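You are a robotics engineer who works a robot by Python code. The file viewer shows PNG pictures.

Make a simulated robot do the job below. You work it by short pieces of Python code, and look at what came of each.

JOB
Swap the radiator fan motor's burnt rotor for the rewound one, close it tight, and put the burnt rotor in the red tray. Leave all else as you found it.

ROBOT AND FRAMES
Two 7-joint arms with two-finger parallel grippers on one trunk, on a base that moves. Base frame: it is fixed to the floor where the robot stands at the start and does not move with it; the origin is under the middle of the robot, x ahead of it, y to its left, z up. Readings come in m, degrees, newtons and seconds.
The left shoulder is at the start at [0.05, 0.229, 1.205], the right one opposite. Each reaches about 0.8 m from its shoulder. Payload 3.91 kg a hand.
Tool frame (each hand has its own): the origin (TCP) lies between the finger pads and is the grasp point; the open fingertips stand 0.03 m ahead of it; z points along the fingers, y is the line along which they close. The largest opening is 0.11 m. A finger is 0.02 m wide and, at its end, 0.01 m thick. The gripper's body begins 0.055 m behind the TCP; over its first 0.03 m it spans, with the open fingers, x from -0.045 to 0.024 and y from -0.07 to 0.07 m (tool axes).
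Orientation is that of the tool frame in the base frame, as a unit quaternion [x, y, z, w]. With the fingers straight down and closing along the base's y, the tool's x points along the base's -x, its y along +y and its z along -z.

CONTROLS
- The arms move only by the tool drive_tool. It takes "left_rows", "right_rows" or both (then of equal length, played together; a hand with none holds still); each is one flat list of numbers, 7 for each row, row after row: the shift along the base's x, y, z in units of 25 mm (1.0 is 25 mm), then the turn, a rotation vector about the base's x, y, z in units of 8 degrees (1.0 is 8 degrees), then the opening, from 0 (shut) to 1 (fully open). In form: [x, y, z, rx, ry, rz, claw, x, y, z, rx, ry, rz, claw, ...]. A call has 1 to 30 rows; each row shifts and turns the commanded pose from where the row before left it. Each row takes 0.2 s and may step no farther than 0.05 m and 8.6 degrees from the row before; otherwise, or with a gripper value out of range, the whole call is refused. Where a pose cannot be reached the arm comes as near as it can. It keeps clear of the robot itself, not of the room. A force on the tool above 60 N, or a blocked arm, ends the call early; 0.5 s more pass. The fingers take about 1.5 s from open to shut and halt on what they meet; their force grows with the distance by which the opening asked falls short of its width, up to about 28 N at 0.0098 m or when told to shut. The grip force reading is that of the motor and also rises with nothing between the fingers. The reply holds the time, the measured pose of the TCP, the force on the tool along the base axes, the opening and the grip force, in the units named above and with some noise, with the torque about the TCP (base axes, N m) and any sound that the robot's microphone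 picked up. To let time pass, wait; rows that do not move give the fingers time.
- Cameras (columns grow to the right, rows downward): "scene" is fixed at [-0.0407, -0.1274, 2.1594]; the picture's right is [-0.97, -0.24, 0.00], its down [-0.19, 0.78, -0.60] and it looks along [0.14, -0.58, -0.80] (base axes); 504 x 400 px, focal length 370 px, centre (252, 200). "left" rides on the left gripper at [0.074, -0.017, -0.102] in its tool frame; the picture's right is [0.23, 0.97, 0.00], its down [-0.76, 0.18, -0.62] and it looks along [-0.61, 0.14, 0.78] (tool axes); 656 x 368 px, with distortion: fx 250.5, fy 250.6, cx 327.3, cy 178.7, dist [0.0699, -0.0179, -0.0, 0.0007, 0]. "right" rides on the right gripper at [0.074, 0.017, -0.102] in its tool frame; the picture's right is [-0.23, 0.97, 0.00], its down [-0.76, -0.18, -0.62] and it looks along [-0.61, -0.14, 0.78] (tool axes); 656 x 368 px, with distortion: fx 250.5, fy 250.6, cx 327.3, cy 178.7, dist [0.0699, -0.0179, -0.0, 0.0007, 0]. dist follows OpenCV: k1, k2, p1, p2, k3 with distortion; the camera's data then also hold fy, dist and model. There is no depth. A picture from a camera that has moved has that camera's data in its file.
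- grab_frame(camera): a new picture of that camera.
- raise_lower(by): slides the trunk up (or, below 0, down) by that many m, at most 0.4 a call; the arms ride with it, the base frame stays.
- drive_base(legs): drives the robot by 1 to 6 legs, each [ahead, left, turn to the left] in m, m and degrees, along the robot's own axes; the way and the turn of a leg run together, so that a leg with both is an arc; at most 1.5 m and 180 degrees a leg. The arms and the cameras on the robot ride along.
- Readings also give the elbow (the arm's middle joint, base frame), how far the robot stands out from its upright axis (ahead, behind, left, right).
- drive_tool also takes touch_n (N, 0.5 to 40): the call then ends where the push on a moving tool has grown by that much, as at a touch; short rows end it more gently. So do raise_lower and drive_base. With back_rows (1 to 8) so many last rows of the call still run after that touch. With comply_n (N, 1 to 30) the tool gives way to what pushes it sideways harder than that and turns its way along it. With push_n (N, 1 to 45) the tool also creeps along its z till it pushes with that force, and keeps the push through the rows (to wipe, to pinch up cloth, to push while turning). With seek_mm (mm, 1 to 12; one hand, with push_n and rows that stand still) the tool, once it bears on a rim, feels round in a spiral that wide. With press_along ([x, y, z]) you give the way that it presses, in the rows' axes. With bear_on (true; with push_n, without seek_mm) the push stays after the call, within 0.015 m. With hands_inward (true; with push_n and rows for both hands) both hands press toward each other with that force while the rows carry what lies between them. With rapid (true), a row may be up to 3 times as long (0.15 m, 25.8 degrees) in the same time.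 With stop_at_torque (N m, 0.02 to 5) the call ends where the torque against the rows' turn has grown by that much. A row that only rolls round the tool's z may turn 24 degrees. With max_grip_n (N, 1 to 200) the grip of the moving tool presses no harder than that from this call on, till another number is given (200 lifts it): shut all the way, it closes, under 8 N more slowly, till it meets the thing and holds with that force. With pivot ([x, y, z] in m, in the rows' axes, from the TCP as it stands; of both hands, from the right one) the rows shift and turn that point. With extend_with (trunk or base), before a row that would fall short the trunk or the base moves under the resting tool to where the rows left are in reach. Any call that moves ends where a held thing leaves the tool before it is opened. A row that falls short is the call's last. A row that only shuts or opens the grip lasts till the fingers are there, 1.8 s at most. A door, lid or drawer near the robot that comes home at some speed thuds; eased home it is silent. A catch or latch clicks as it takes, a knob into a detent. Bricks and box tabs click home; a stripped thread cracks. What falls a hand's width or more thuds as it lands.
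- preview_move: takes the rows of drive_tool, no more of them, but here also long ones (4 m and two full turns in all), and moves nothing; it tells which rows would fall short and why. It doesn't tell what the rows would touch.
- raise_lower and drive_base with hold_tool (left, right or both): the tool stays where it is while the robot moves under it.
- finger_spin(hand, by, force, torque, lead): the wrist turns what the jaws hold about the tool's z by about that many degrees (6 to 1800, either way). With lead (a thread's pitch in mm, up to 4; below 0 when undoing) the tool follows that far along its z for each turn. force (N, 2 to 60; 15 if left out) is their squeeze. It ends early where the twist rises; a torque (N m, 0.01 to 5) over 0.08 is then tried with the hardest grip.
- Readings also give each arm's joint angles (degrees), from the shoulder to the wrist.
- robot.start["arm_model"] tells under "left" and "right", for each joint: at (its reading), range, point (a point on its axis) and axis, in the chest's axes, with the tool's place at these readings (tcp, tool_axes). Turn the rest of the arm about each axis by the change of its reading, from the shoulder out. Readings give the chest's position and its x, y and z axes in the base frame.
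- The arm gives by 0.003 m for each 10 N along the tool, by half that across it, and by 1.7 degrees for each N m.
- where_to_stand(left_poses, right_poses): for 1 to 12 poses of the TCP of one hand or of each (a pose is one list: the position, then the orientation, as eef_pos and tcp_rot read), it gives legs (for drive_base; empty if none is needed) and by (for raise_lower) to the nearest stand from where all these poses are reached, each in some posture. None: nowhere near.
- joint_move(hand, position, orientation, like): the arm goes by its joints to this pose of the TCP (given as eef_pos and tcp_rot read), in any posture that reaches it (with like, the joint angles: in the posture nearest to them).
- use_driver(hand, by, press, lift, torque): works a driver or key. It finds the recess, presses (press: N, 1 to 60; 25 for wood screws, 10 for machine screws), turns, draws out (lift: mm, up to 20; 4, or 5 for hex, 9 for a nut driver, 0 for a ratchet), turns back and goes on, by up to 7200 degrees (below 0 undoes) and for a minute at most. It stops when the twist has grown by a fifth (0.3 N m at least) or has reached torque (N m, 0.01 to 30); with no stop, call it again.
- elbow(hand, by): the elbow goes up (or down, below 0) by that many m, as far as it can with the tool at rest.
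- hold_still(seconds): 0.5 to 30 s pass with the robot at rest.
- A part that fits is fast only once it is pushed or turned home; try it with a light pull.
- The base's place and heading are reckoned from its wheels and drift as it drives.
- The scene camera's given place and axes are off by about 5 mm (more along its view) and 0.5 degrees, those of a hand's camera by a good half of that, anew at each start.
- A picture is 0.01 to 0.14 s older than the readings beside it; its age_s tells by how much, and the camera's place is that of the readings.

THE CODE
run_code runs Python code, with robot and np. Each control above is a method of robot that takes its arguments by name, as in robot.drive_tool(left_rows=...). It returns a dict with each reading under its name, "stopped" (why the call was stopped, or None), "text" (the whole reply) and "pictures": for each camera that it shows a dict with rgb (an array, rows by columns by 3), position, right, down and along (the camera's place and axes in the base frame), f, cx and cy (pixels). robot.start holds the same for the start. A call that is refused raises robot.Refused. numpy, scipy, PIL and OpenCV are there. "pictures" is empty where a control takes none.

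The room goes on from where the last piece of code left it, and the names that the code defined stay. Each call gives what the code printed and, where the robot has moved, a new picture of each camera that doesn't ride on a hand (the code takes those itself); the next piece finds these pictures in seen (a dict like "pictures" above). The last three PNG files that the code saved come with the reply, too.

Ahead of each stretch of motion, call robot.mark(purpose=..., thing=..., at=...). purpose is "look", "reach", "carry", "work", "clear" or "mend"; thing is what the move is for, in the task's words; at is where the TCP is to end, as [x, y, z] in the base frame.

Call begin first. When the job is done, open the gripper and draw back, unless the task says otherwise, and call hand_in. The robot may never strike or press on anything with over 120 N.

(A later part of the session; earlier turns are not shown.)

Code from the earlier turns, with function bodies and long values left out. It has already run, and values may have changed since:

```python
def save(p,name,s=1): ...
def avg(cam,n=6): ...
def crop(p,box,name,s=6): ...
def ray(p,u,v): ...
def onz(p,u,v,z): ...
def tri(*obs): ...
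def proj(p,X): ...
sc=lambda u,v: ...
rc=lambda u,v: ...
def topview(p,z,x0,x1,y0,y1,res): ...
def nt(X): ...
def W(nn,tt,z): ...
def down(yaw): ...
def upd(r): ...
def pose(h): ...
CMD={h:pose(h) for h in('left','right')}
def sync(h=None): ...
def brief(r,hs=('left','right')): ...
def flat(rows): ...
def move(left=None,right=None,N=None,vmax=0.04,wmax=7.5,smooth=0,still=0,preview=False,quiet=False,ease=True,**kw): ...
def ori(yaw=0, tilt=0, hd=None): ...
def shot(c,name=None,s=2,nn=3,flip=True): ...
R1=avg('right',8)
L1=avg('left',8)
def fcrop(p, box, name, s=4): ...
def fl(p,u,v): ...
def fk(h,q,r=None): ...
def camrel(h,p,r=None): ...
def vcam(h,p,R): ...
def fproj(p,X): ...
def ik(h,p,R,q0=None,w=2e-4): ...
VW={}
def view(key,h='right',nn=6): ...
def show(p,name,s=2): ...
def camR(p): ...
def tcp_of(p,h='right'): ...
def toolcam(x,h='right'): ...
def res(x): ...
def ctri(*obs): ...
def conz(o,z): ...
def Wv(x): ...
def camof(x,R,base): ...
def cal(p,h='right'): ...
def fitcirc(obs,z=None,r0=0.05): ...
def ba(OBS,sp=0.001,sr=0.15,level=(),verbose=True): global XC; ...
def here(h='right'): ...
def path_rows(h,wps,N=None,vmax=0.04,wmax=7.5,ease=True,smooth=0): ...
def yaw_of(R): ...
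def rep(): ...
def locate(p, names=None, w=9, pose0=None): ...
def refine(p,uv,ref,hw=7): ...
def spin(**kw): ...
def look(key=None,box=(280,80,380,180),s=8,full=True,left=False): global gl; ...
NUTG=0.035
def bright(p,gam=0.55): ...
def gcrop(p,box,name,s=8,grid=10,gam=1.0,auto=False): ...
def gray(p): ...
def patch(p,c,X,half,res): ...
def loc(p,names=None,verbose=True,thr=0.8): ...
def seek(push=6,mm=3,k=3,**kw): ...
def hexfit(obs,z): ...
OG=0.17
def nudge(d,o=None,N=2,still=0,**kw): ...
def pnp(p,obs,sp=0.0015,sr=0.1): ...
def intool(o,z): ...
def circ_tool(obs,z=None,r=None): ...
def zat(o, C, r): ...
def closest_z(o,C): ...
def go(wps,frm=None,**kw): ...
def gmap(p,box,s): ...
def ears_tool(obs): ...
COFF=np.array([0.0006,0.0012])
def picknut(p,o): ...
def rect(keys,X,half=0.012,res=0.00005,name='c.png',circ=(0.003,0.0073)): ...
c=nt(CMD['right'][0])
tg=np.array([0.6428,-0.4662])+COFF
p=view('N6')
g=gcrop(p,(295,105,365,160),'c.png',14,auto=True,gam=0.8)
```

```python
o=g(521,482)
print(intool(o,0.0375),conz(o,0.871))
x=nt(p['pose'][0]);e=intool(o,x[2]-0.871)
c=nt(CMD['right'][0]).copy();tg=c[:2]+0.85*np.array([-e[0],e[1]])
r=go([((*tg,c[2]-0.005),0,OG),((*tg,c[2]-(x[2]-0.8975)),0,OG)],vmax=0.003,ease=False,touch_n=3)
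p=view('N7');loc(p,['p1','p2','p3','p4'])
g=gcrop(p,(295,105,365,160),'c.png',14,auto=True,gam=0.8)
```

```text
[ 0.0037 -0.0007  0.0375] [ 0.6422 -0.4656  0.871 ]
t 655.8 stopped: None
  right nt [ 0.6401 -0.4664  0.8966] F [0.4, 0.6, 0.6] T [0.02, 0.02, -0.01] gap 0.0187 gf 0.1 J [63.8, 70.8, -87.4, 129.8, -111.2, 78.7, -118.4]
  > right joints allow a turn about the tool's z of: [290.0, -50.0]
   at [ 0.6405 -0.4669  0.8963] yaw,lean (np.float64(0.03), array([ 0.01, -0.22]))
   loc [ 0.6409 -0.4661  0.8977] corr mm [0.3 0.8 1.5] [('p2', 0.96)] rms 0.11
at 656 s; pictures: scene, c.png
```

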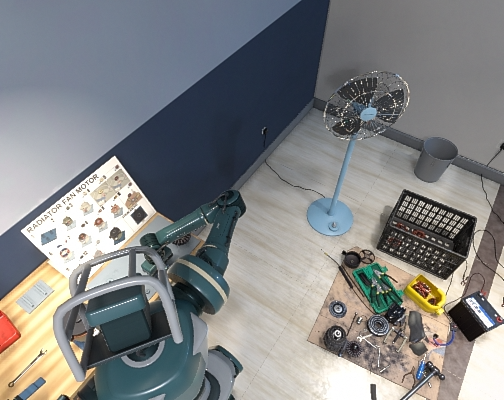

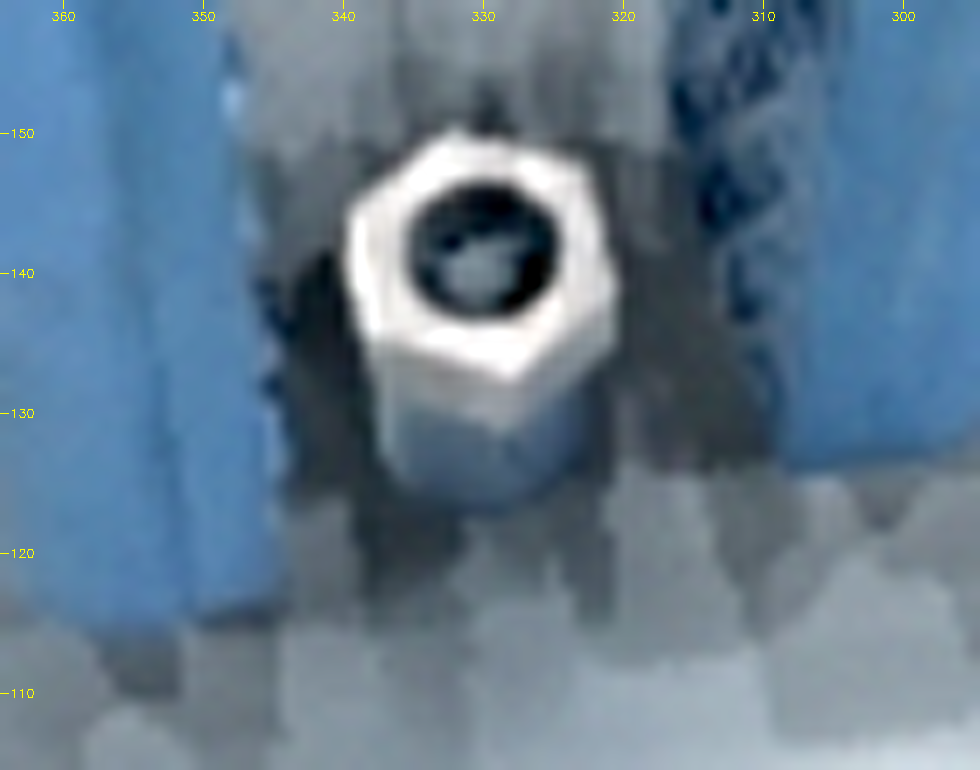

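```python
nudge([0.0012,0,0],o=0.13,N=2,quiet=True)
go([(None,None,NUTG)],N=1,still=1)
robot.mark(purpose='carry',thing='second cover nut',at=W(0.689,-0.1101,0.993).tolist())
c=nt(CMD['right'][0])
go([((c[0],c[1],0.908),0,NUTG)],vmax=0.006,ease=False,quiet=True)
tg=np.array([0.689,-0.1101])+COFF
go([((0.645,-0.45,0.96),0,NUTG),((0.67,-0.32,1.028),0,NUTG),((tg[0],tg[1]-0.02,1.03),0,NUTG),((*tg,1.014),0,NUTG)],vmax=0.035,smooth=2,quiet=True)
go([((*tg,1.005),0,NUTG)],vmax=0.003,ease=False)
p=view('N8');loc(p);show(p,'r.png')
g=gcrop(p,(295,105,365,160),'c.png',14,auto=True,gam=0.8)
q=avg('left',6);gl=gcrop(q,(260,70,330,130),'l.png',14)
```

```text
at [ 0.6417 -0.4649  0.8962] yaw,lean (np.float64(-0.0), array([ 0.05, -0.09]))
t 657.5 stopped: None
  right nt [ 0.6403 -0.4663  0.8968] F [0.3, 0.4, -0.2] T [0.0, -0.01, -0.01] gap 0.0098 gf 16.3 J [63.8, 70.7, -87.4, 129.6, -111.1, 78.7, -118.5]
  > right joints allow a turn about the tool's z of: [290.0, -50.0]
   at [ 0.6419 -0.465   0.8962] yaw,lean (np.float64(-0.02), array([ 0.05, -0.1 ]))
   at [ 0.6431 -0.4645  0.9079] yaw,lean (np.float64(0.01), array([ 0.09, -0.04]))
   at [ 0.6896 -0.1098  1.0138] yaw,lean (np.float64(-0.06), array([-0.09, -0.26]))
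t 663.0 stopped: None
  right nt [ 0.6887 -0.109   1.0041] F [0.6, 0.1, 0.4] T [0.0, 0.02, -0.03] gap 0.0098 gf 15.5 J [83.0, 0.5, -85.0, 92.5, -96.9, 95.3, -87.8]
  > right joints allow a turn about the tool's z of: [260.0, -80.0]
   at [ 0.6895 -0.1099  1.0032] yaw,lean (np.float64(-0.11), array([ 0.04, -0.11]))
   loc [ 0.6899 -0.109   1.0038] corr mm [0.4 0.9 0.6] [('p1', 0.98), ('p2', 0.98), ('p3', 0.98), ('boltFR', 0.96), ('term', 0.81)] rms 0.7
at 663 s; pictures: scene, r.png, c.png, l.png
```

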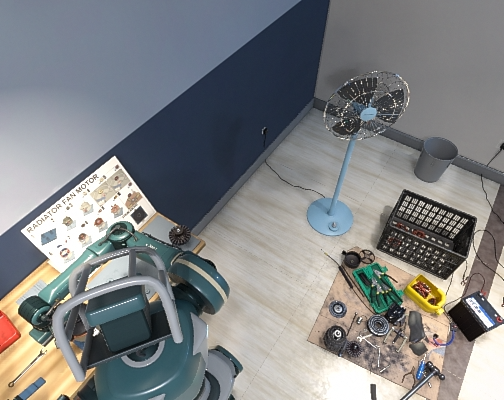

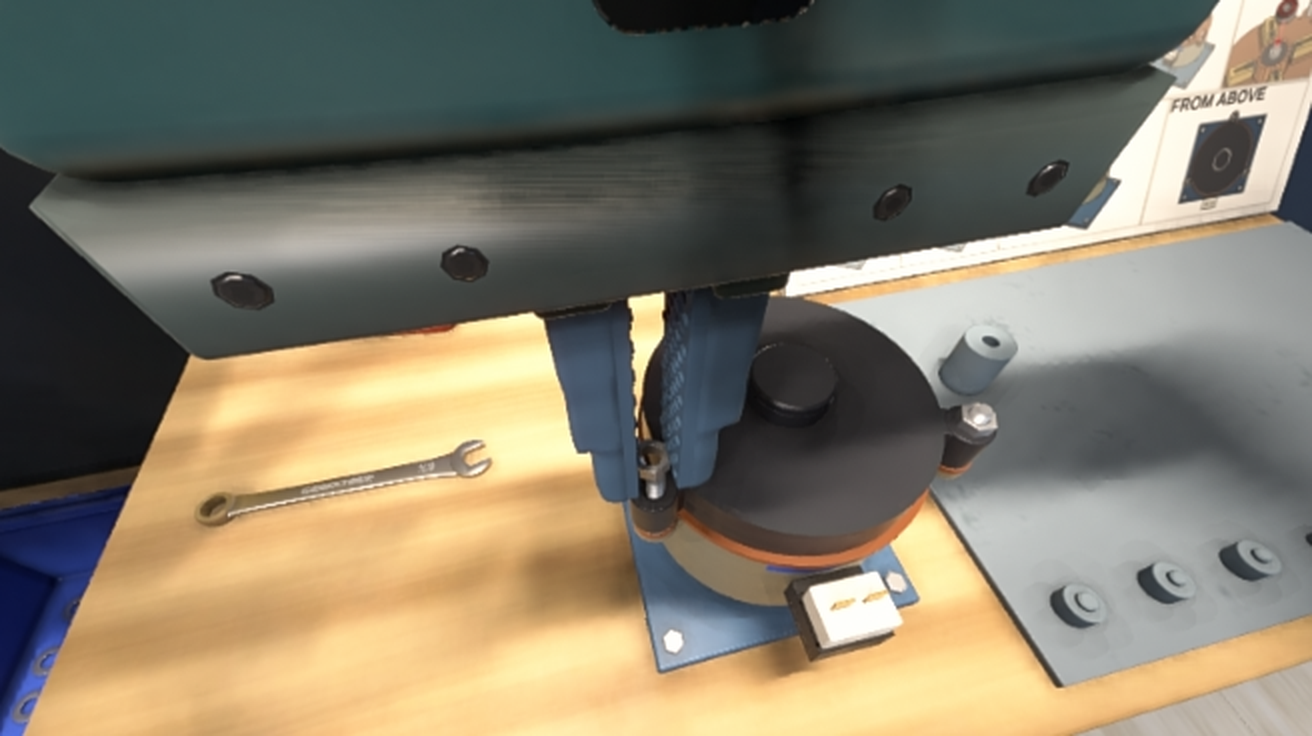

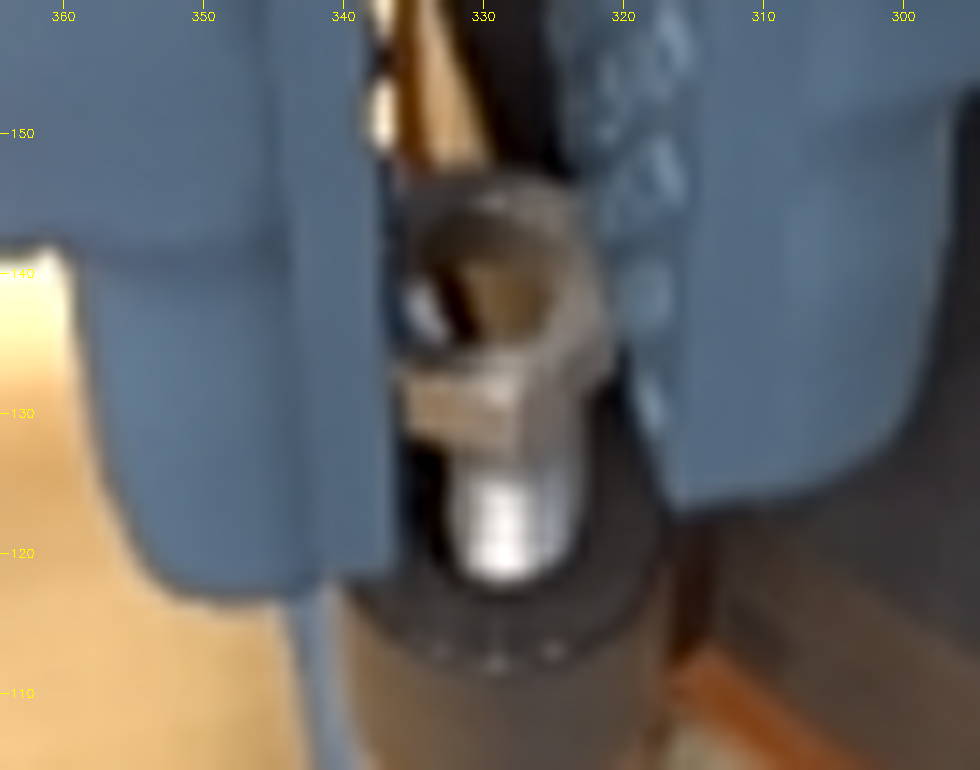

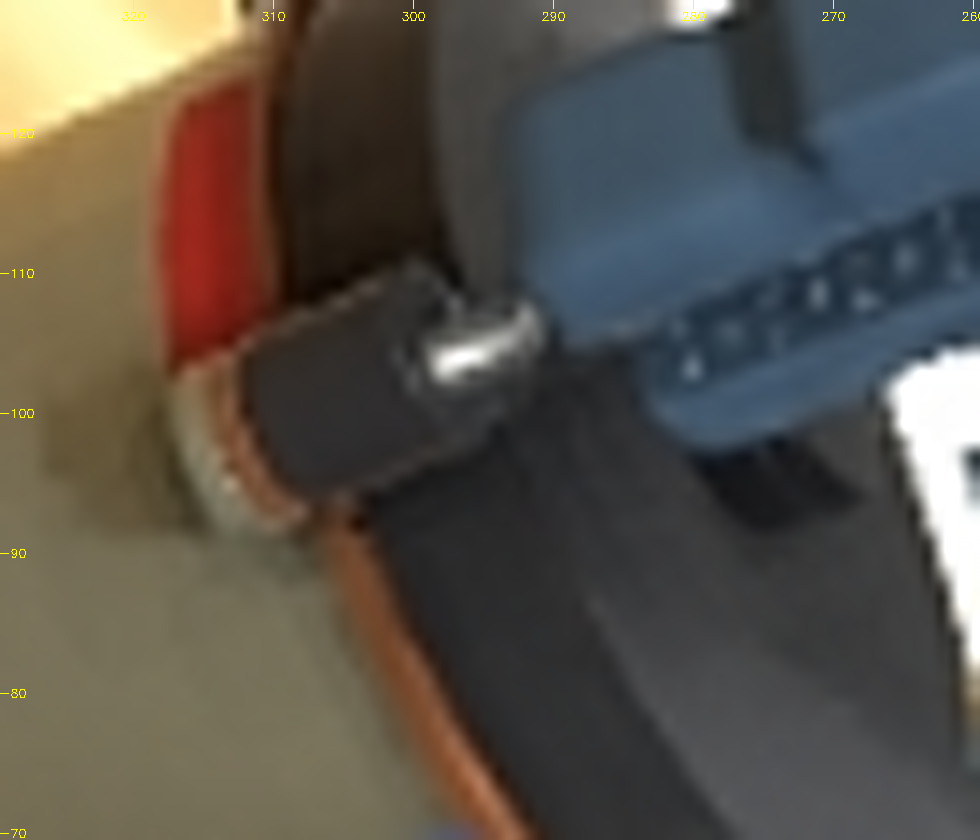

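```python
print(intool(g(487,278),0.026),intool(g(510,495),0.0455))
c=nt(CMD['right'][0])
tg=c[:2]+[0.0,-0.001]
go([((*tg,1.0005),0,NUTG)],vmax=0.002,ease=False,quiet=True)
r=go([((*tg,0.993),0,NUTG)],vmax=0.0015,ease=False,touch_n=3)
p=view('N9');loc(p,['p1','p2','p3','boltFR'])
g=gcrop(p,(295,105,365,160),'c.png',14,auto=True,gam=0.8)
q=avg('left',6);gl=gcrop(q,(260,70,330,130),'l.png',14)
```

```text
[ 0.0002 -0.0001  0.026 ] [ 0.0003 -0.001   0.0455]
   at [ 0.6917 -0.1098  0.9994] yaw,lean (np.float64(0.0), array([-0.02, -0.1 ]))
t 665.1 stopped: stopped in row 4 (right hand): the force on the tool changed by as much as was asked; the commanded pose now lies on the row's line, as far along as the tool got
  right nt [ 0.689  -0.1111  0.997 ] F [-1.1, -0.4, -0.2] T [0.01, 0.01, -0.02] gap 0.0098 gf 15.9 J [82.4, 0.8, -85.6, 92.5, -97.5, 94.7, -88.1]
  > right joints allow a turn about the tool's z of: [260.0, -80.0]
  > stopped in row 4 (right hand): the force on the tool changed by as much as was asked; the commanded pose now lies on the row's line, as far along as the tool got
   at [ 0.6909 -0.1107  0.9975] yaw,lean (np.float64(0.05), array([ 0.01, -0.04]))
   loc [ 0.691  -0.1108  0.9985] corr mm [ 0.1 -0.   0.9] [('p1', 0.98), ('p2', 0.98), ('boltFR', 0.91)] rms 0.39
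at 665 s; pictures: scene, c.png, l.png
```

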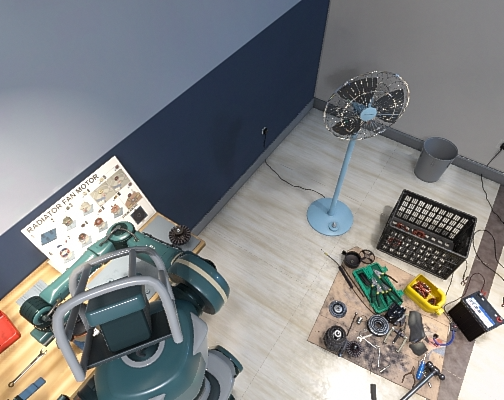

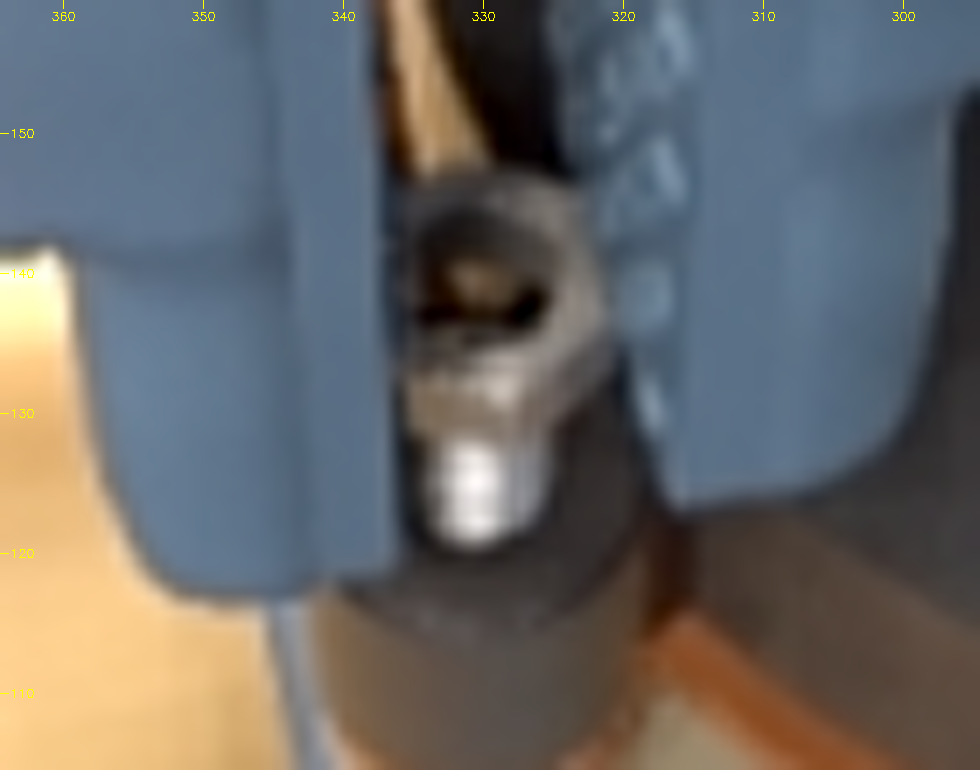

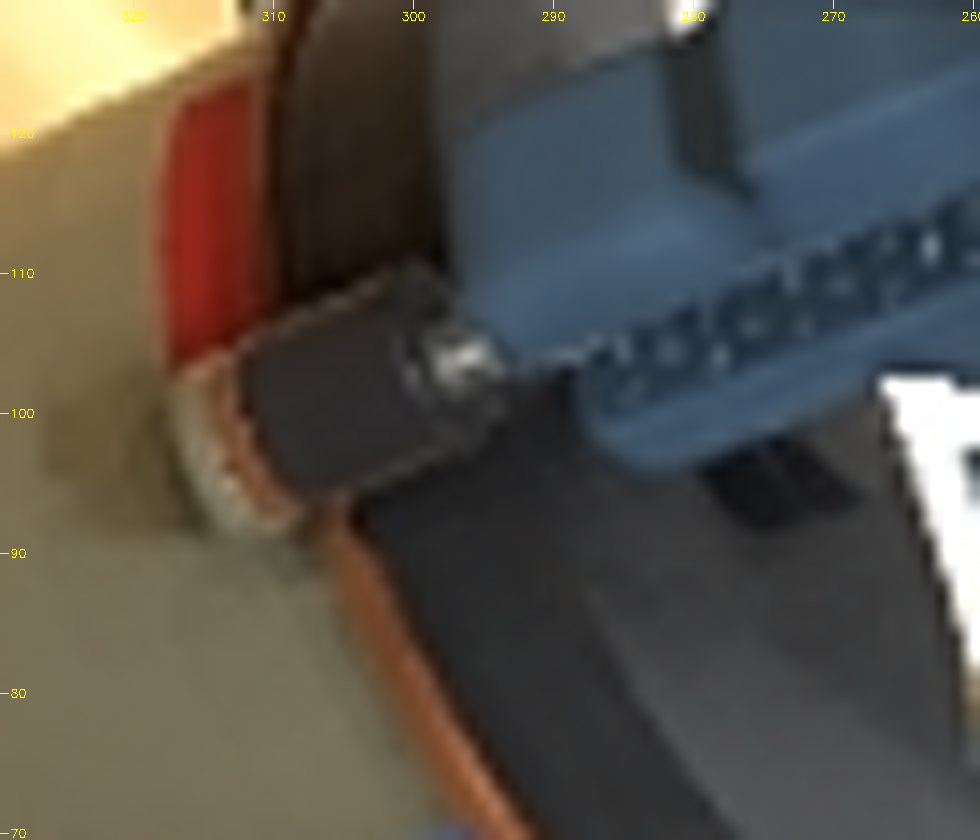

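```python
print(nt(CMD['right'][0]))
nudge([-0.0017,0.0004,0.0004],N=2,quiet=True)
c=nt(CMD['right'][0])
r=go([((c[0],c[1],0.9925),0,NUTG)],vmax=0.0015,ease=False,touch_n=3)
p=view('N10');loc(p,['p1','p2','p3','boltFR'])
g=gcrop(p,(295,105,365,160),'c.png',14,auto=True,gam=0.8)
```

```text
[ 0.6896 -0.1099  0.9975]
   at [ 0.6883 -0.1085  0.9985] yaw,lean (np.float64(-0.03), array([ 0.06, -0.11]))
t 667.3 stopped: stopped in row 4 (right hand): the force on the tool changed by as much as was asked; the commanded pose now lies on the row's line, as far along as the tool got
  right nt [ 0.6887 -0.1107  0.9933] F [-0.5, -0.4, 0.1] T [0.02, 0.01, 0.01] gap 0.0098 gf 16.1 J [82.0, 0.7, -86.0, 92.8, -97.9, 94.3, -87.8]
  > right joints allow a turn about the tool's z of: [260.0, -80.0]
  > stopped in row 4 (right hand): the force on the tool changed by as much as was asked; the commanded pose now lies on the row's line, as far along as the tool got
   at [ 0.6892 -0.1106  0.9923] yaw,lean (np.float64(0.0), array([ 0.08, -0.16]))
   loc [ 0.6893 -0.1112  0.9928] corr mm [ 0.1 -0.5  0.5] [('p1', 0.98), ('p2', 0.98)] rms 0.26
at 667 s; pictures: scene, c.png
```

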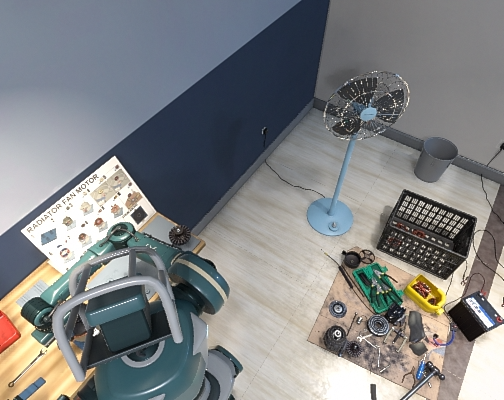

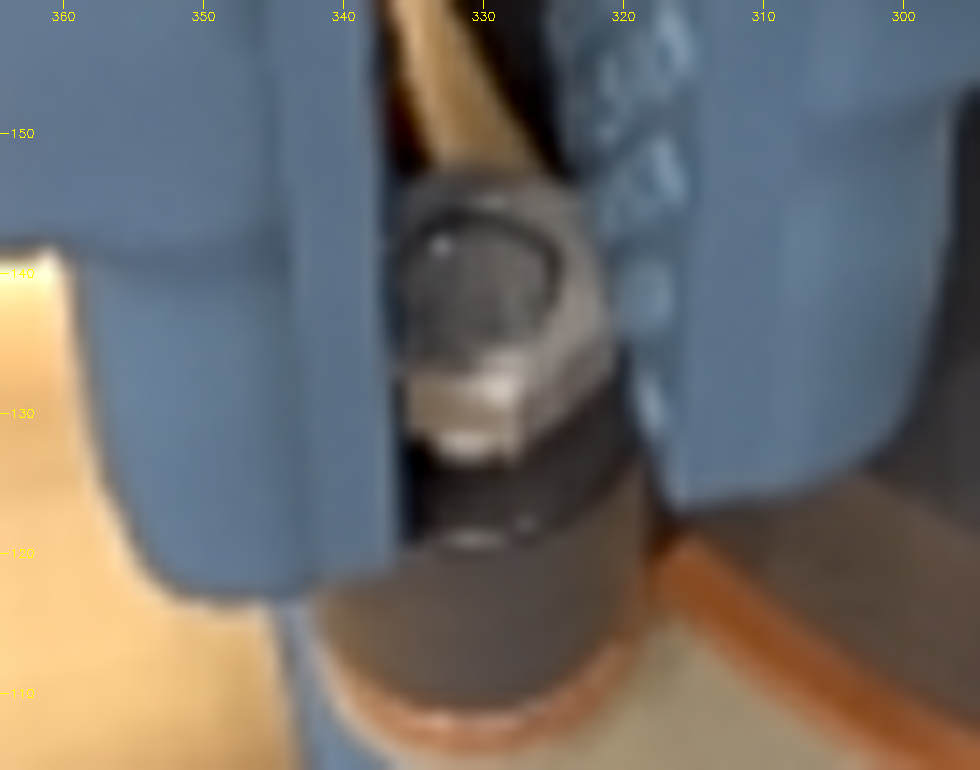

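```python
robot.mark(purpose='work',thing='second cover nut',at=W(0.6893,-0.1105,0.989).tolist())
r=spin(by=1800,force=15,lead=1.0)
p=view('N11');loc(p);show(p,'r.png')
g=gcrop(p,(295,105,365,160),'c.png',14,auto=True,gam=0.8)
q=avg('left',6);gl=gcrop(q,(260,70,330,130),'l.png',14)
```

```text
t 730.1 stopped: None
  right nt [ 0.6877 -0.1095  0.9881] F [0.1, -0.3, 0.2] T [-0.01, 0.01, -0.01] gap 0.0173 gf 0.2 J [82.9, 0.7, -87.8, 92.9, -97.5, 92.8, 153.0]
  > fingers rolled: 1320.0
  > strokes: 8
  meanF [-0.05, -0.31, 0.27]
   at [ 0.6895 -0.1094  0.988 ] yaw,lean (np.float64(119.67), array([ 0.57, -0.22]))
   loc [ 0.6895 -0.1094  0.988 ] corr mm [0. 0. 0.] [] rms None
at 730 s; pictures: scene, r.png, c.png, l.png
```

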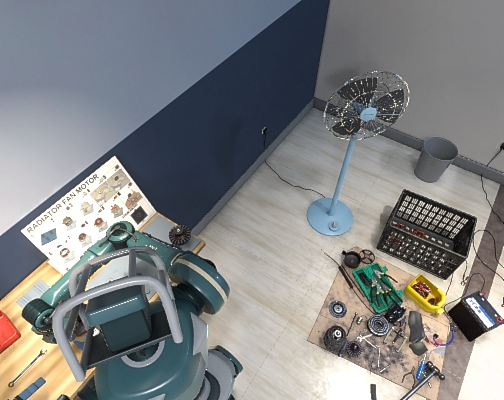

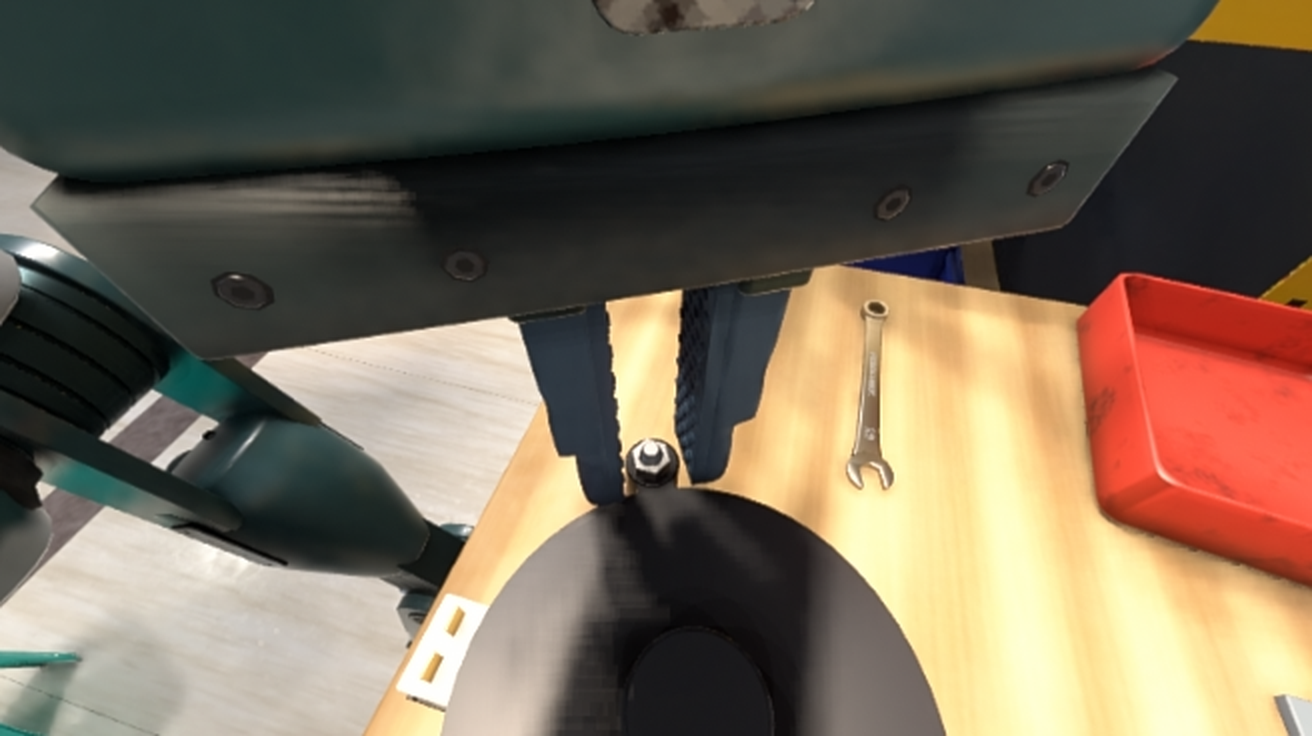

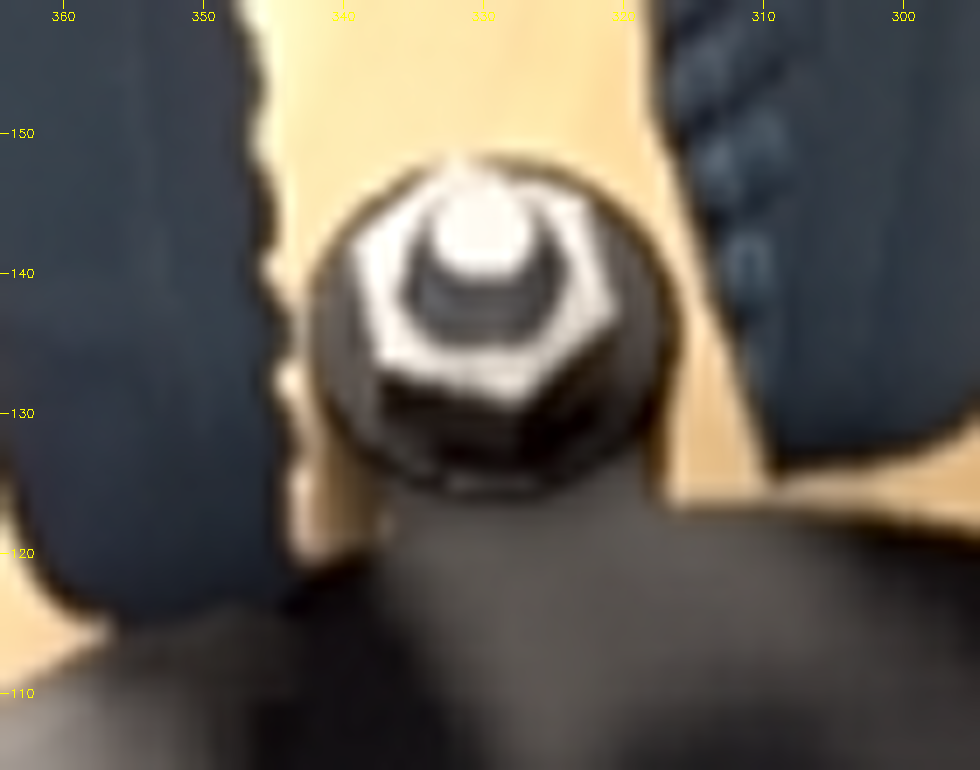

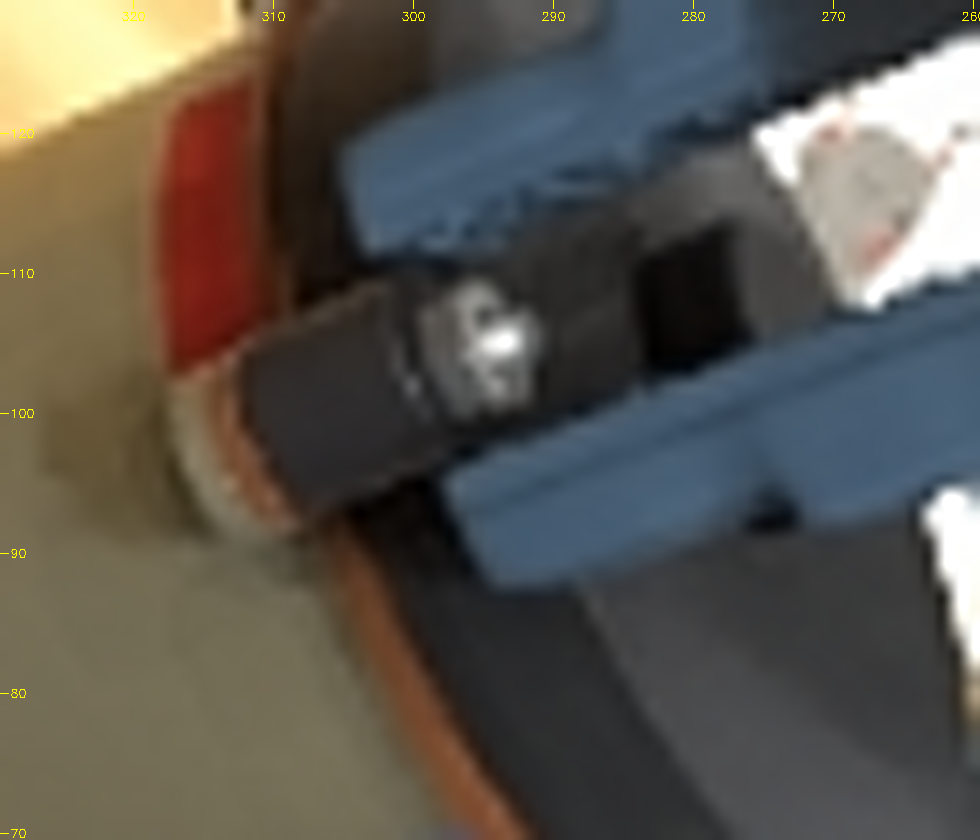

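```python
gcrop(p,(200,110,240,225),'d.png',8)
r=spin(by=720,force=15,lead=1.0,torque=1.0)
p=view('N12');loc(p);show(p,'r.png')
g=gcrop(p,(295,105,365,160),'c.png',14,auto=True,gam=0.8)
```

```text
t 759.2 stopped: it turns too hard, or the strokes slip, at about 0.15 N m
  right nt [ 0.6885 -0.1101  0.9882] F [-0.1, 0.8, -0.2] T [0.01, 0.0, 0.0] gap 0.0168 gf 0.0 J [87.0, 1.0, -91.7, 93.0, -93.4, 88.3, 26.0]
  > fingers rolled: 219.0
  > strokes: 4
  > stopped: it turns too hard, or the strokes slip, at about 0.15 N m
  meanF [0.18, -0.09, -0.02]
   at [ 0.6881 -0.1111  0.9891] yaw,lean (np.float64(-113.03), array([0.23, 0.06]))
   loc [ 0.6881 -0.1111  0.9891] corr mm [0. 0. 0.] [] rms None
at 759 s; pictures: scene, d.png, r.png, c.png
```

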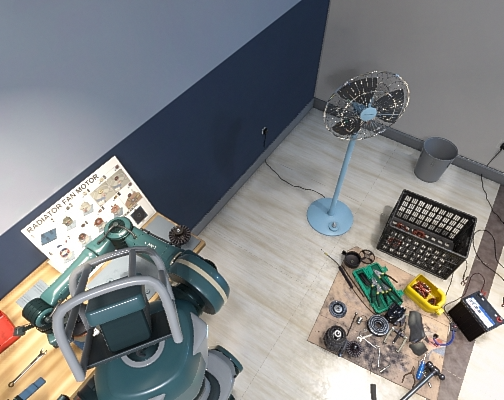

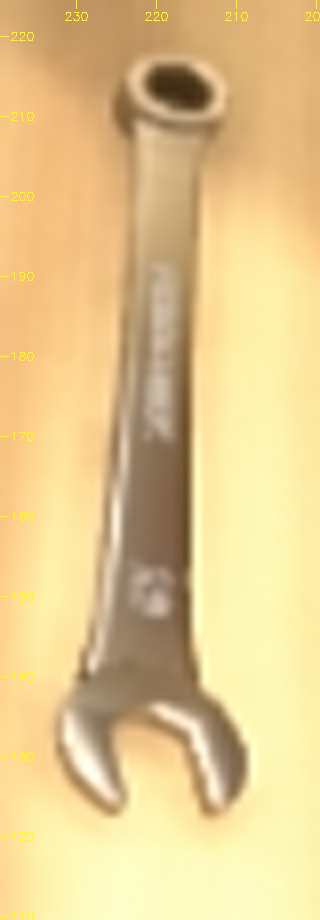

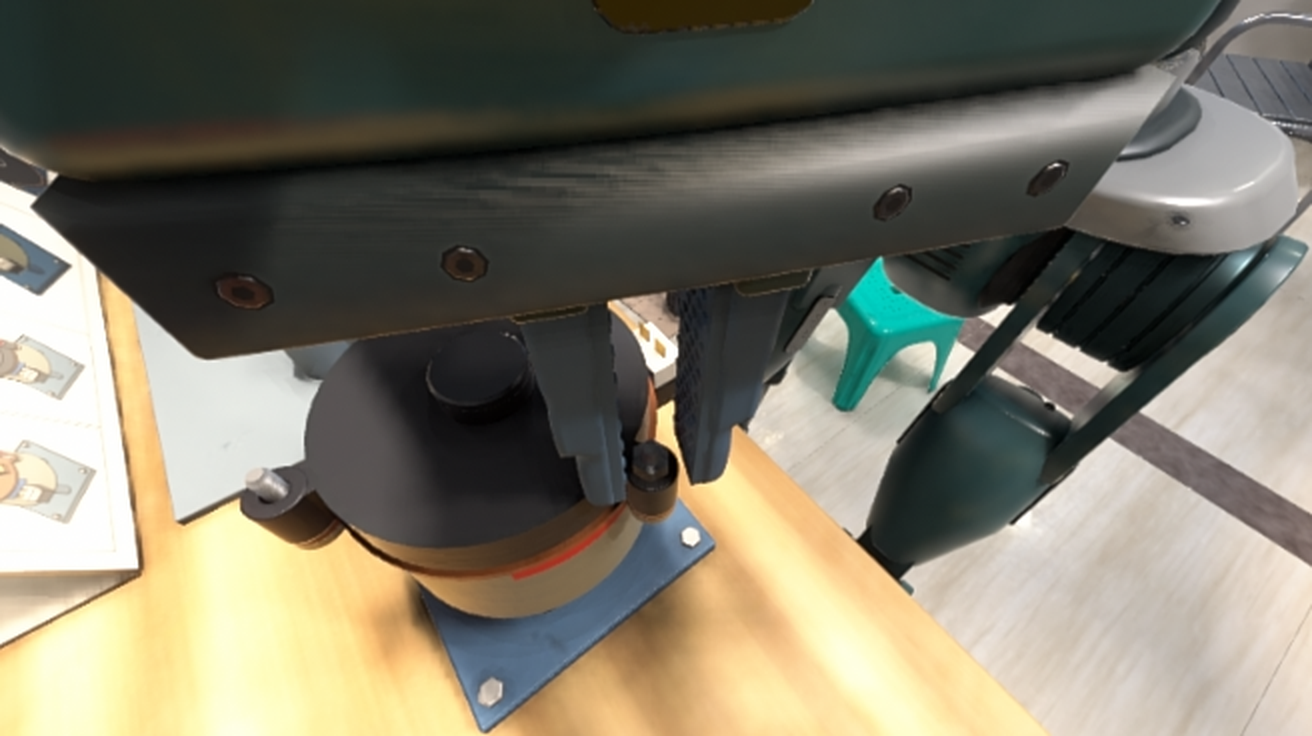

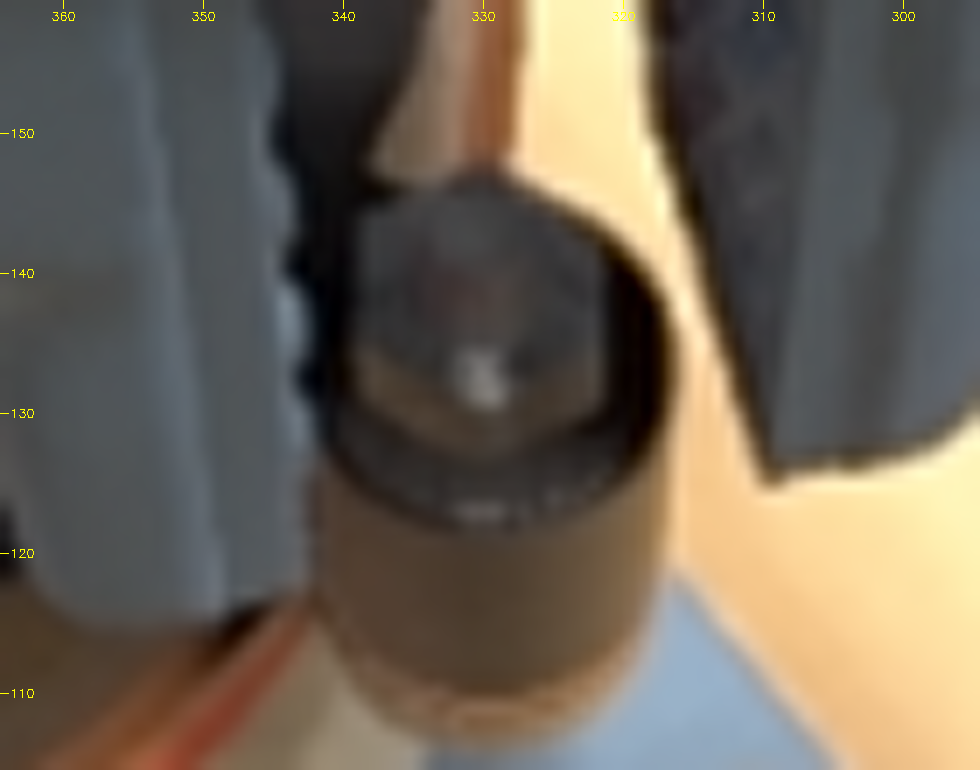

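```python
print(hexfit([g(485,172),g(603,235),g(605,352),g(487,405),g(357,350),g(357,215)],0.9629))
gcrop(p,(312,112,348,152),'c.png',24,auto=True,gam=0.6)
q=avg('left',8);gl=gcrop(q,(280,88,320,120),'l.png',24,auto=True,gam=0.7)
```

```text
(array([ 0.6886, -0.1108,  0.9629]), np.float64(0.0056343023163922075), np.float64(-7.290411987056618), array([-127.,  170.,  113.,   56.,   -6.,  -69.]))
at 759 s; pictures: c.png, l.png
```

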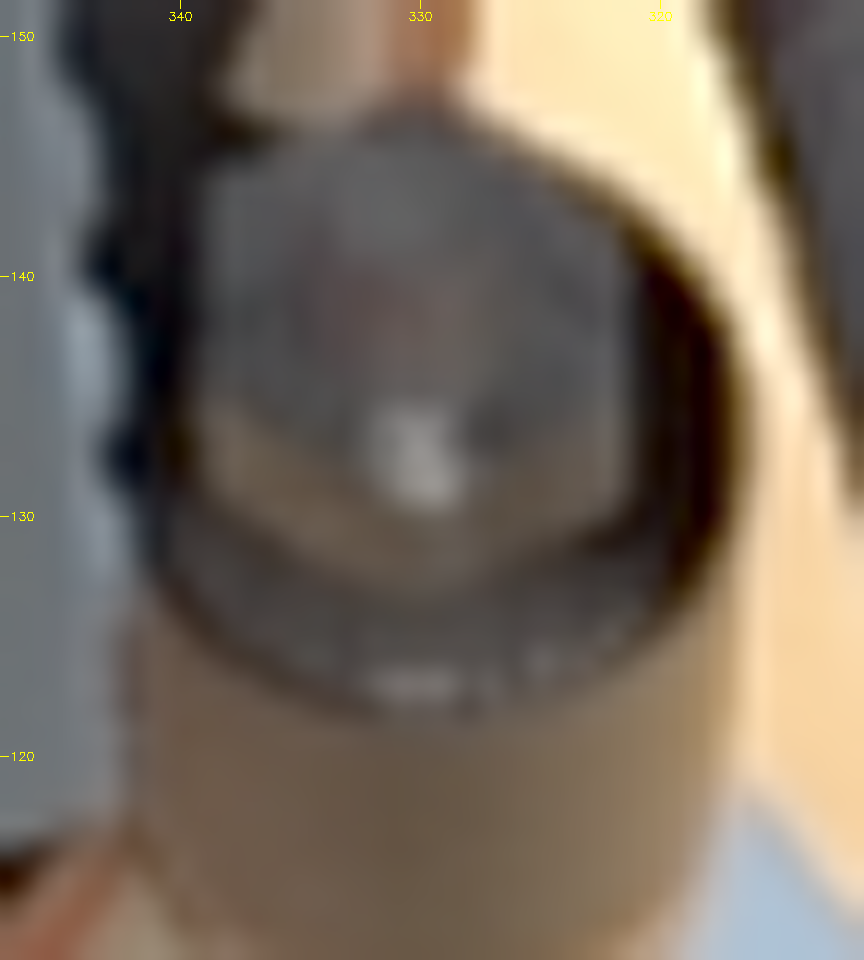

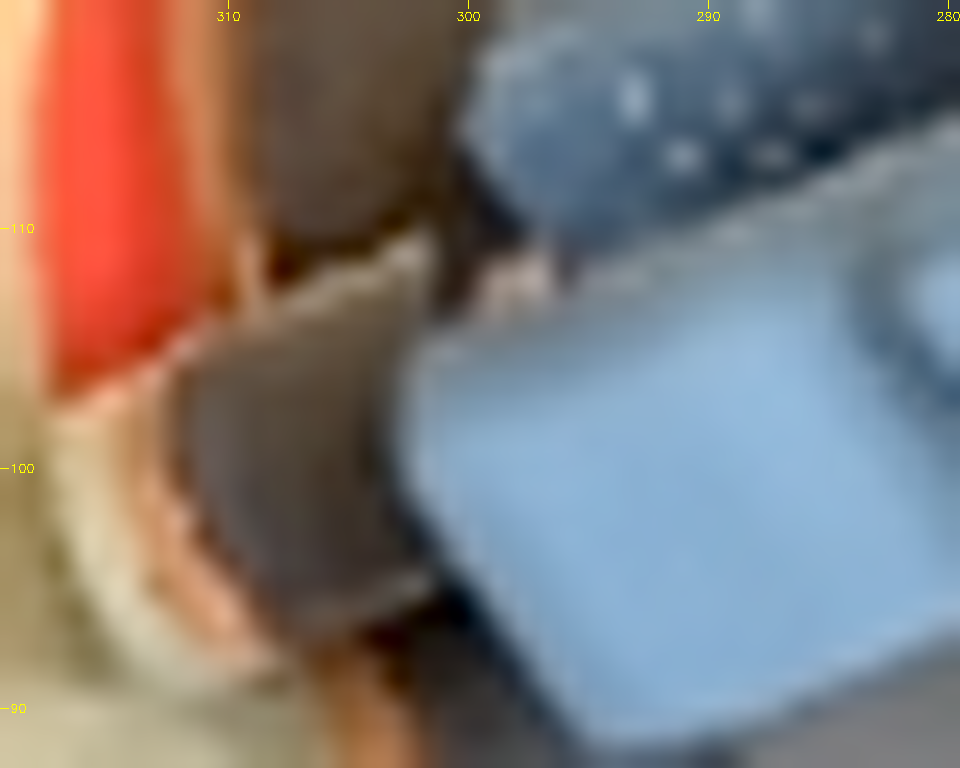

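```python
c=nt(CMD['right'][0])
r=go([((c[0]+0.0008,c[1]+0.0006,c[2]),-127,0.153)],N=3,ease=False,quiet=True)
r=go([(None,None,0.0)],N=1,still=2)
r=go([(None,-139,0.0)],N=4,ease=False,still=2,stop_at_torque=0.5)
p=view('N13');g=gcrop(p,(295,105,365,160),'c.png',14,auto=True,gam=0.6)
```

```text
at [ 0.6888 -0.1105  0.9886] yaw,lean (np.float64(-126.93), array([ 0.31, -0.03]))
t 761.2 stopped: None
  right nt [ 0.6886 -0.1089  0.9887] F [-1.0, 0.7, 0.9] T [-0.01, -0.01, -0.01] gap 0.0093 gf 28.2 J [86.8, 0.8, -91.6, 92.8, -93.6, 88.6, 39.8]
  > right joints allow a turn about the tool's z of: [130.0, -210.0]
   at [ 0.6887 -0.1107  0.9885] yaw,lean (np.float64(-126.97), array([ 0.32, -0.05]))
t 762.5 stopped: None
  right nt [ 0.6889 -0.109   0.9887] F [0.2, -0.2, -0.5] T [0.05, 0.05, 0.13] gap 0.0093 gf 27.9 J [86.5, 0.8, -91.3, 92.6, -93.6, 88.8, 51.4]
  > right joints allow a turn about the tool's z of: [120.0, -220.0]
   at [ 0.6891 -0.11    0.9885] yaw,lean (np.float64(-138.83), array([ 0.19, -0.  ]))
at 763 s; pictures: scene, c.png
```

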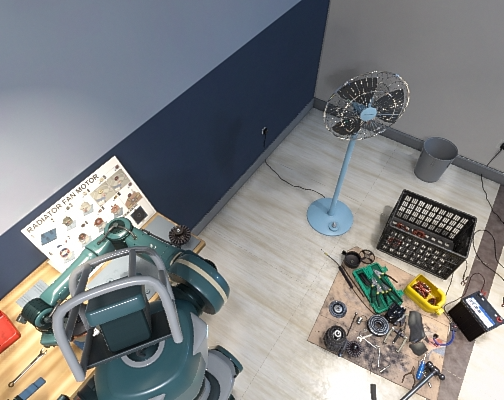

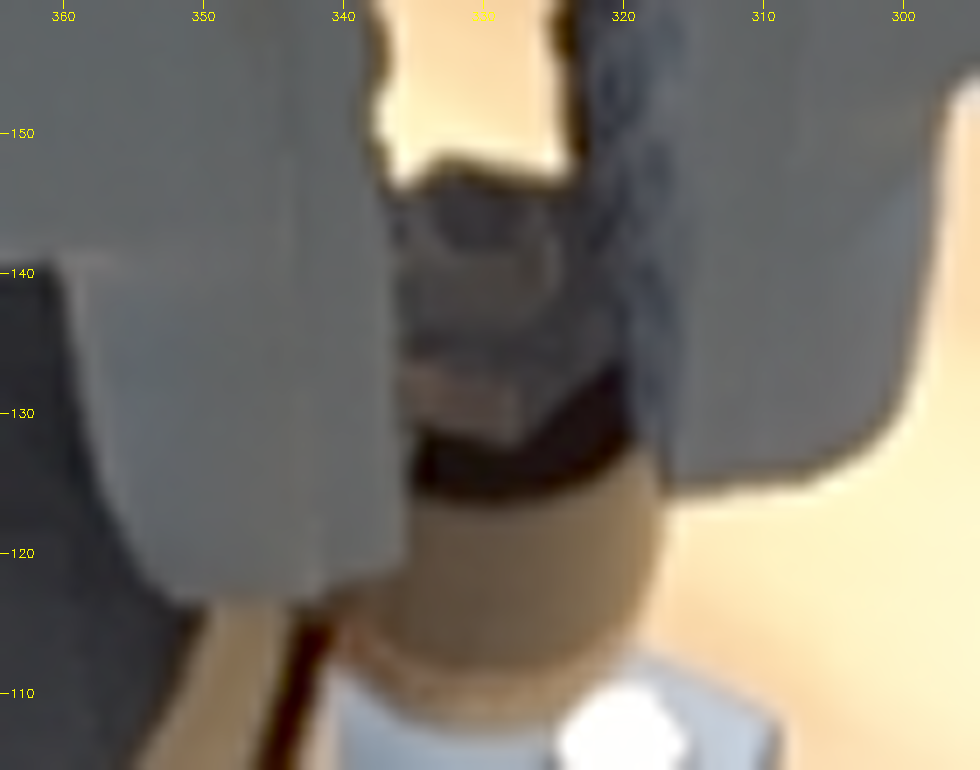

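```python
y=-139
for i in range(8):
    y-=8
    r=go([(None,y,0.0)],N=3,ease=False,still=2,stop_at_torque=0.5,quiet=True)
    print(y,r['right_torque'],r['right_finger_gap'],r['right_mean force'],r['stopped'],[l for l in r['text'].split('\n') if 'sound' in l or 'heard' in l])
    if r['stopped'] or r['right_finger_gap']>0.0098: break
p=view('N14');g=gcrop(p,(295,105,365,160),'c.png',14,auto=True,gam=0.6)
```

```text
at [ 0.6885 -0.1101  0.9884] yaw,lean (np.float64(-146.79), array([0.19, 0.2 ]))
-147 [-0.03, -0.05, 0.1] 0.0091 [2.37, 0.33, 0.22] None []
   at [ 0.6882 -0.1109  0.9888] yaw,lean (np.float64(-154.67), array([ 0.07, -0.05]))
-155 [0.01, -0.02, 0.07] 0.0095 [0.01, 0.09, 0.25] None []
   at [ 0.688  -0.1102  0.9886] yaw,lean (np.float64(-162.91), array([-0.04,  0.11]))
-163 [-0.02, -0.01, 0.08] 0.0102 [-0.33, -0.34, -0.77] None []
at 766 s; pictures: scene, c.png
```

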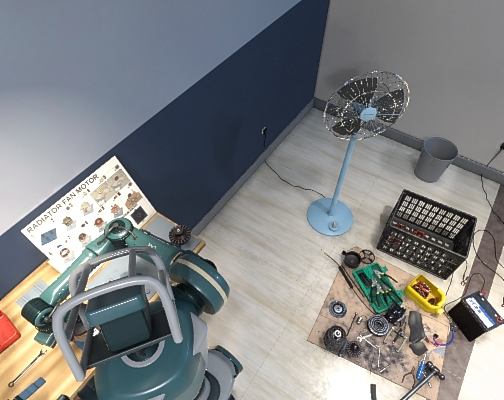

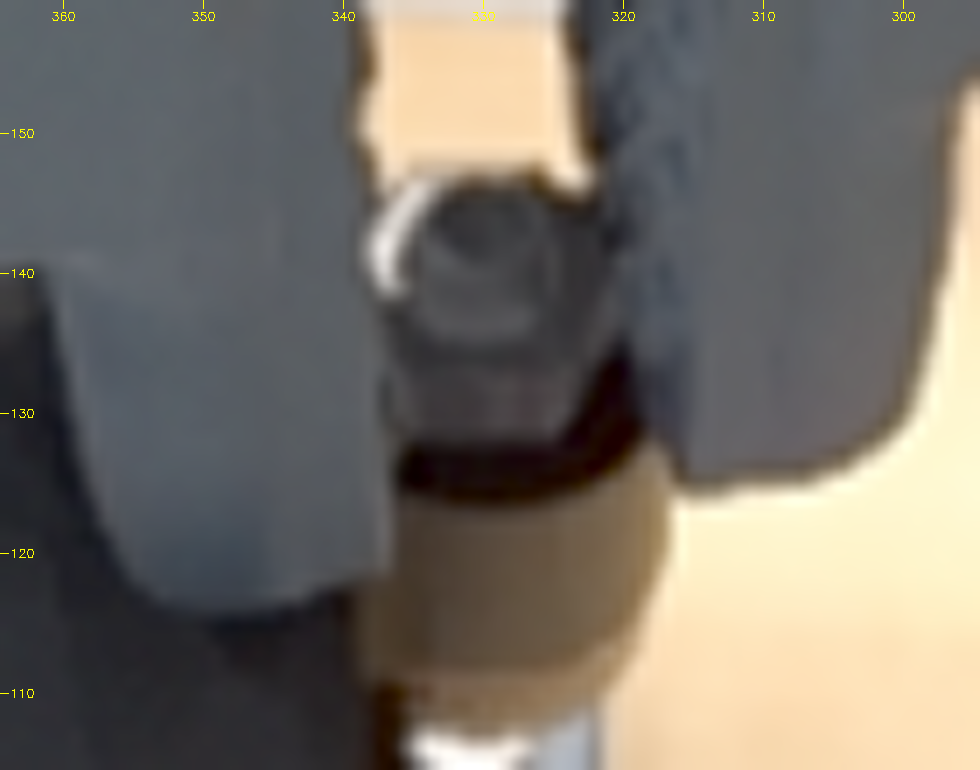

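```python
go([(None,None,OG)],N=1,still=1)
p=view('N15',nn=10);g=gcrop(p,(312,116,348,156),'c.png',24,auto=True,gam=0.6);show(p,'r.png')
```

```text
t 767.4 stopped: None
  right nt [ 0.6893 -0.1094  0.9903] F [-0.1, -0.2, 0.3] T [0.01, -0.01, 0.0] gap 0.0183 gf 0.1 J [86.2, 0.9, -90.8, 92.5, -93.8, 89.3, 75.3]
  > right joints allow a turn about the tool's z of: [100.0, -240.0]
   at [ 0.6896 -0.1096  0.9906] yaw,lean (np.float64(-162.86), array([0.01, 0.04]))
at 767 s; pictures: scene, c.png, r.png
```

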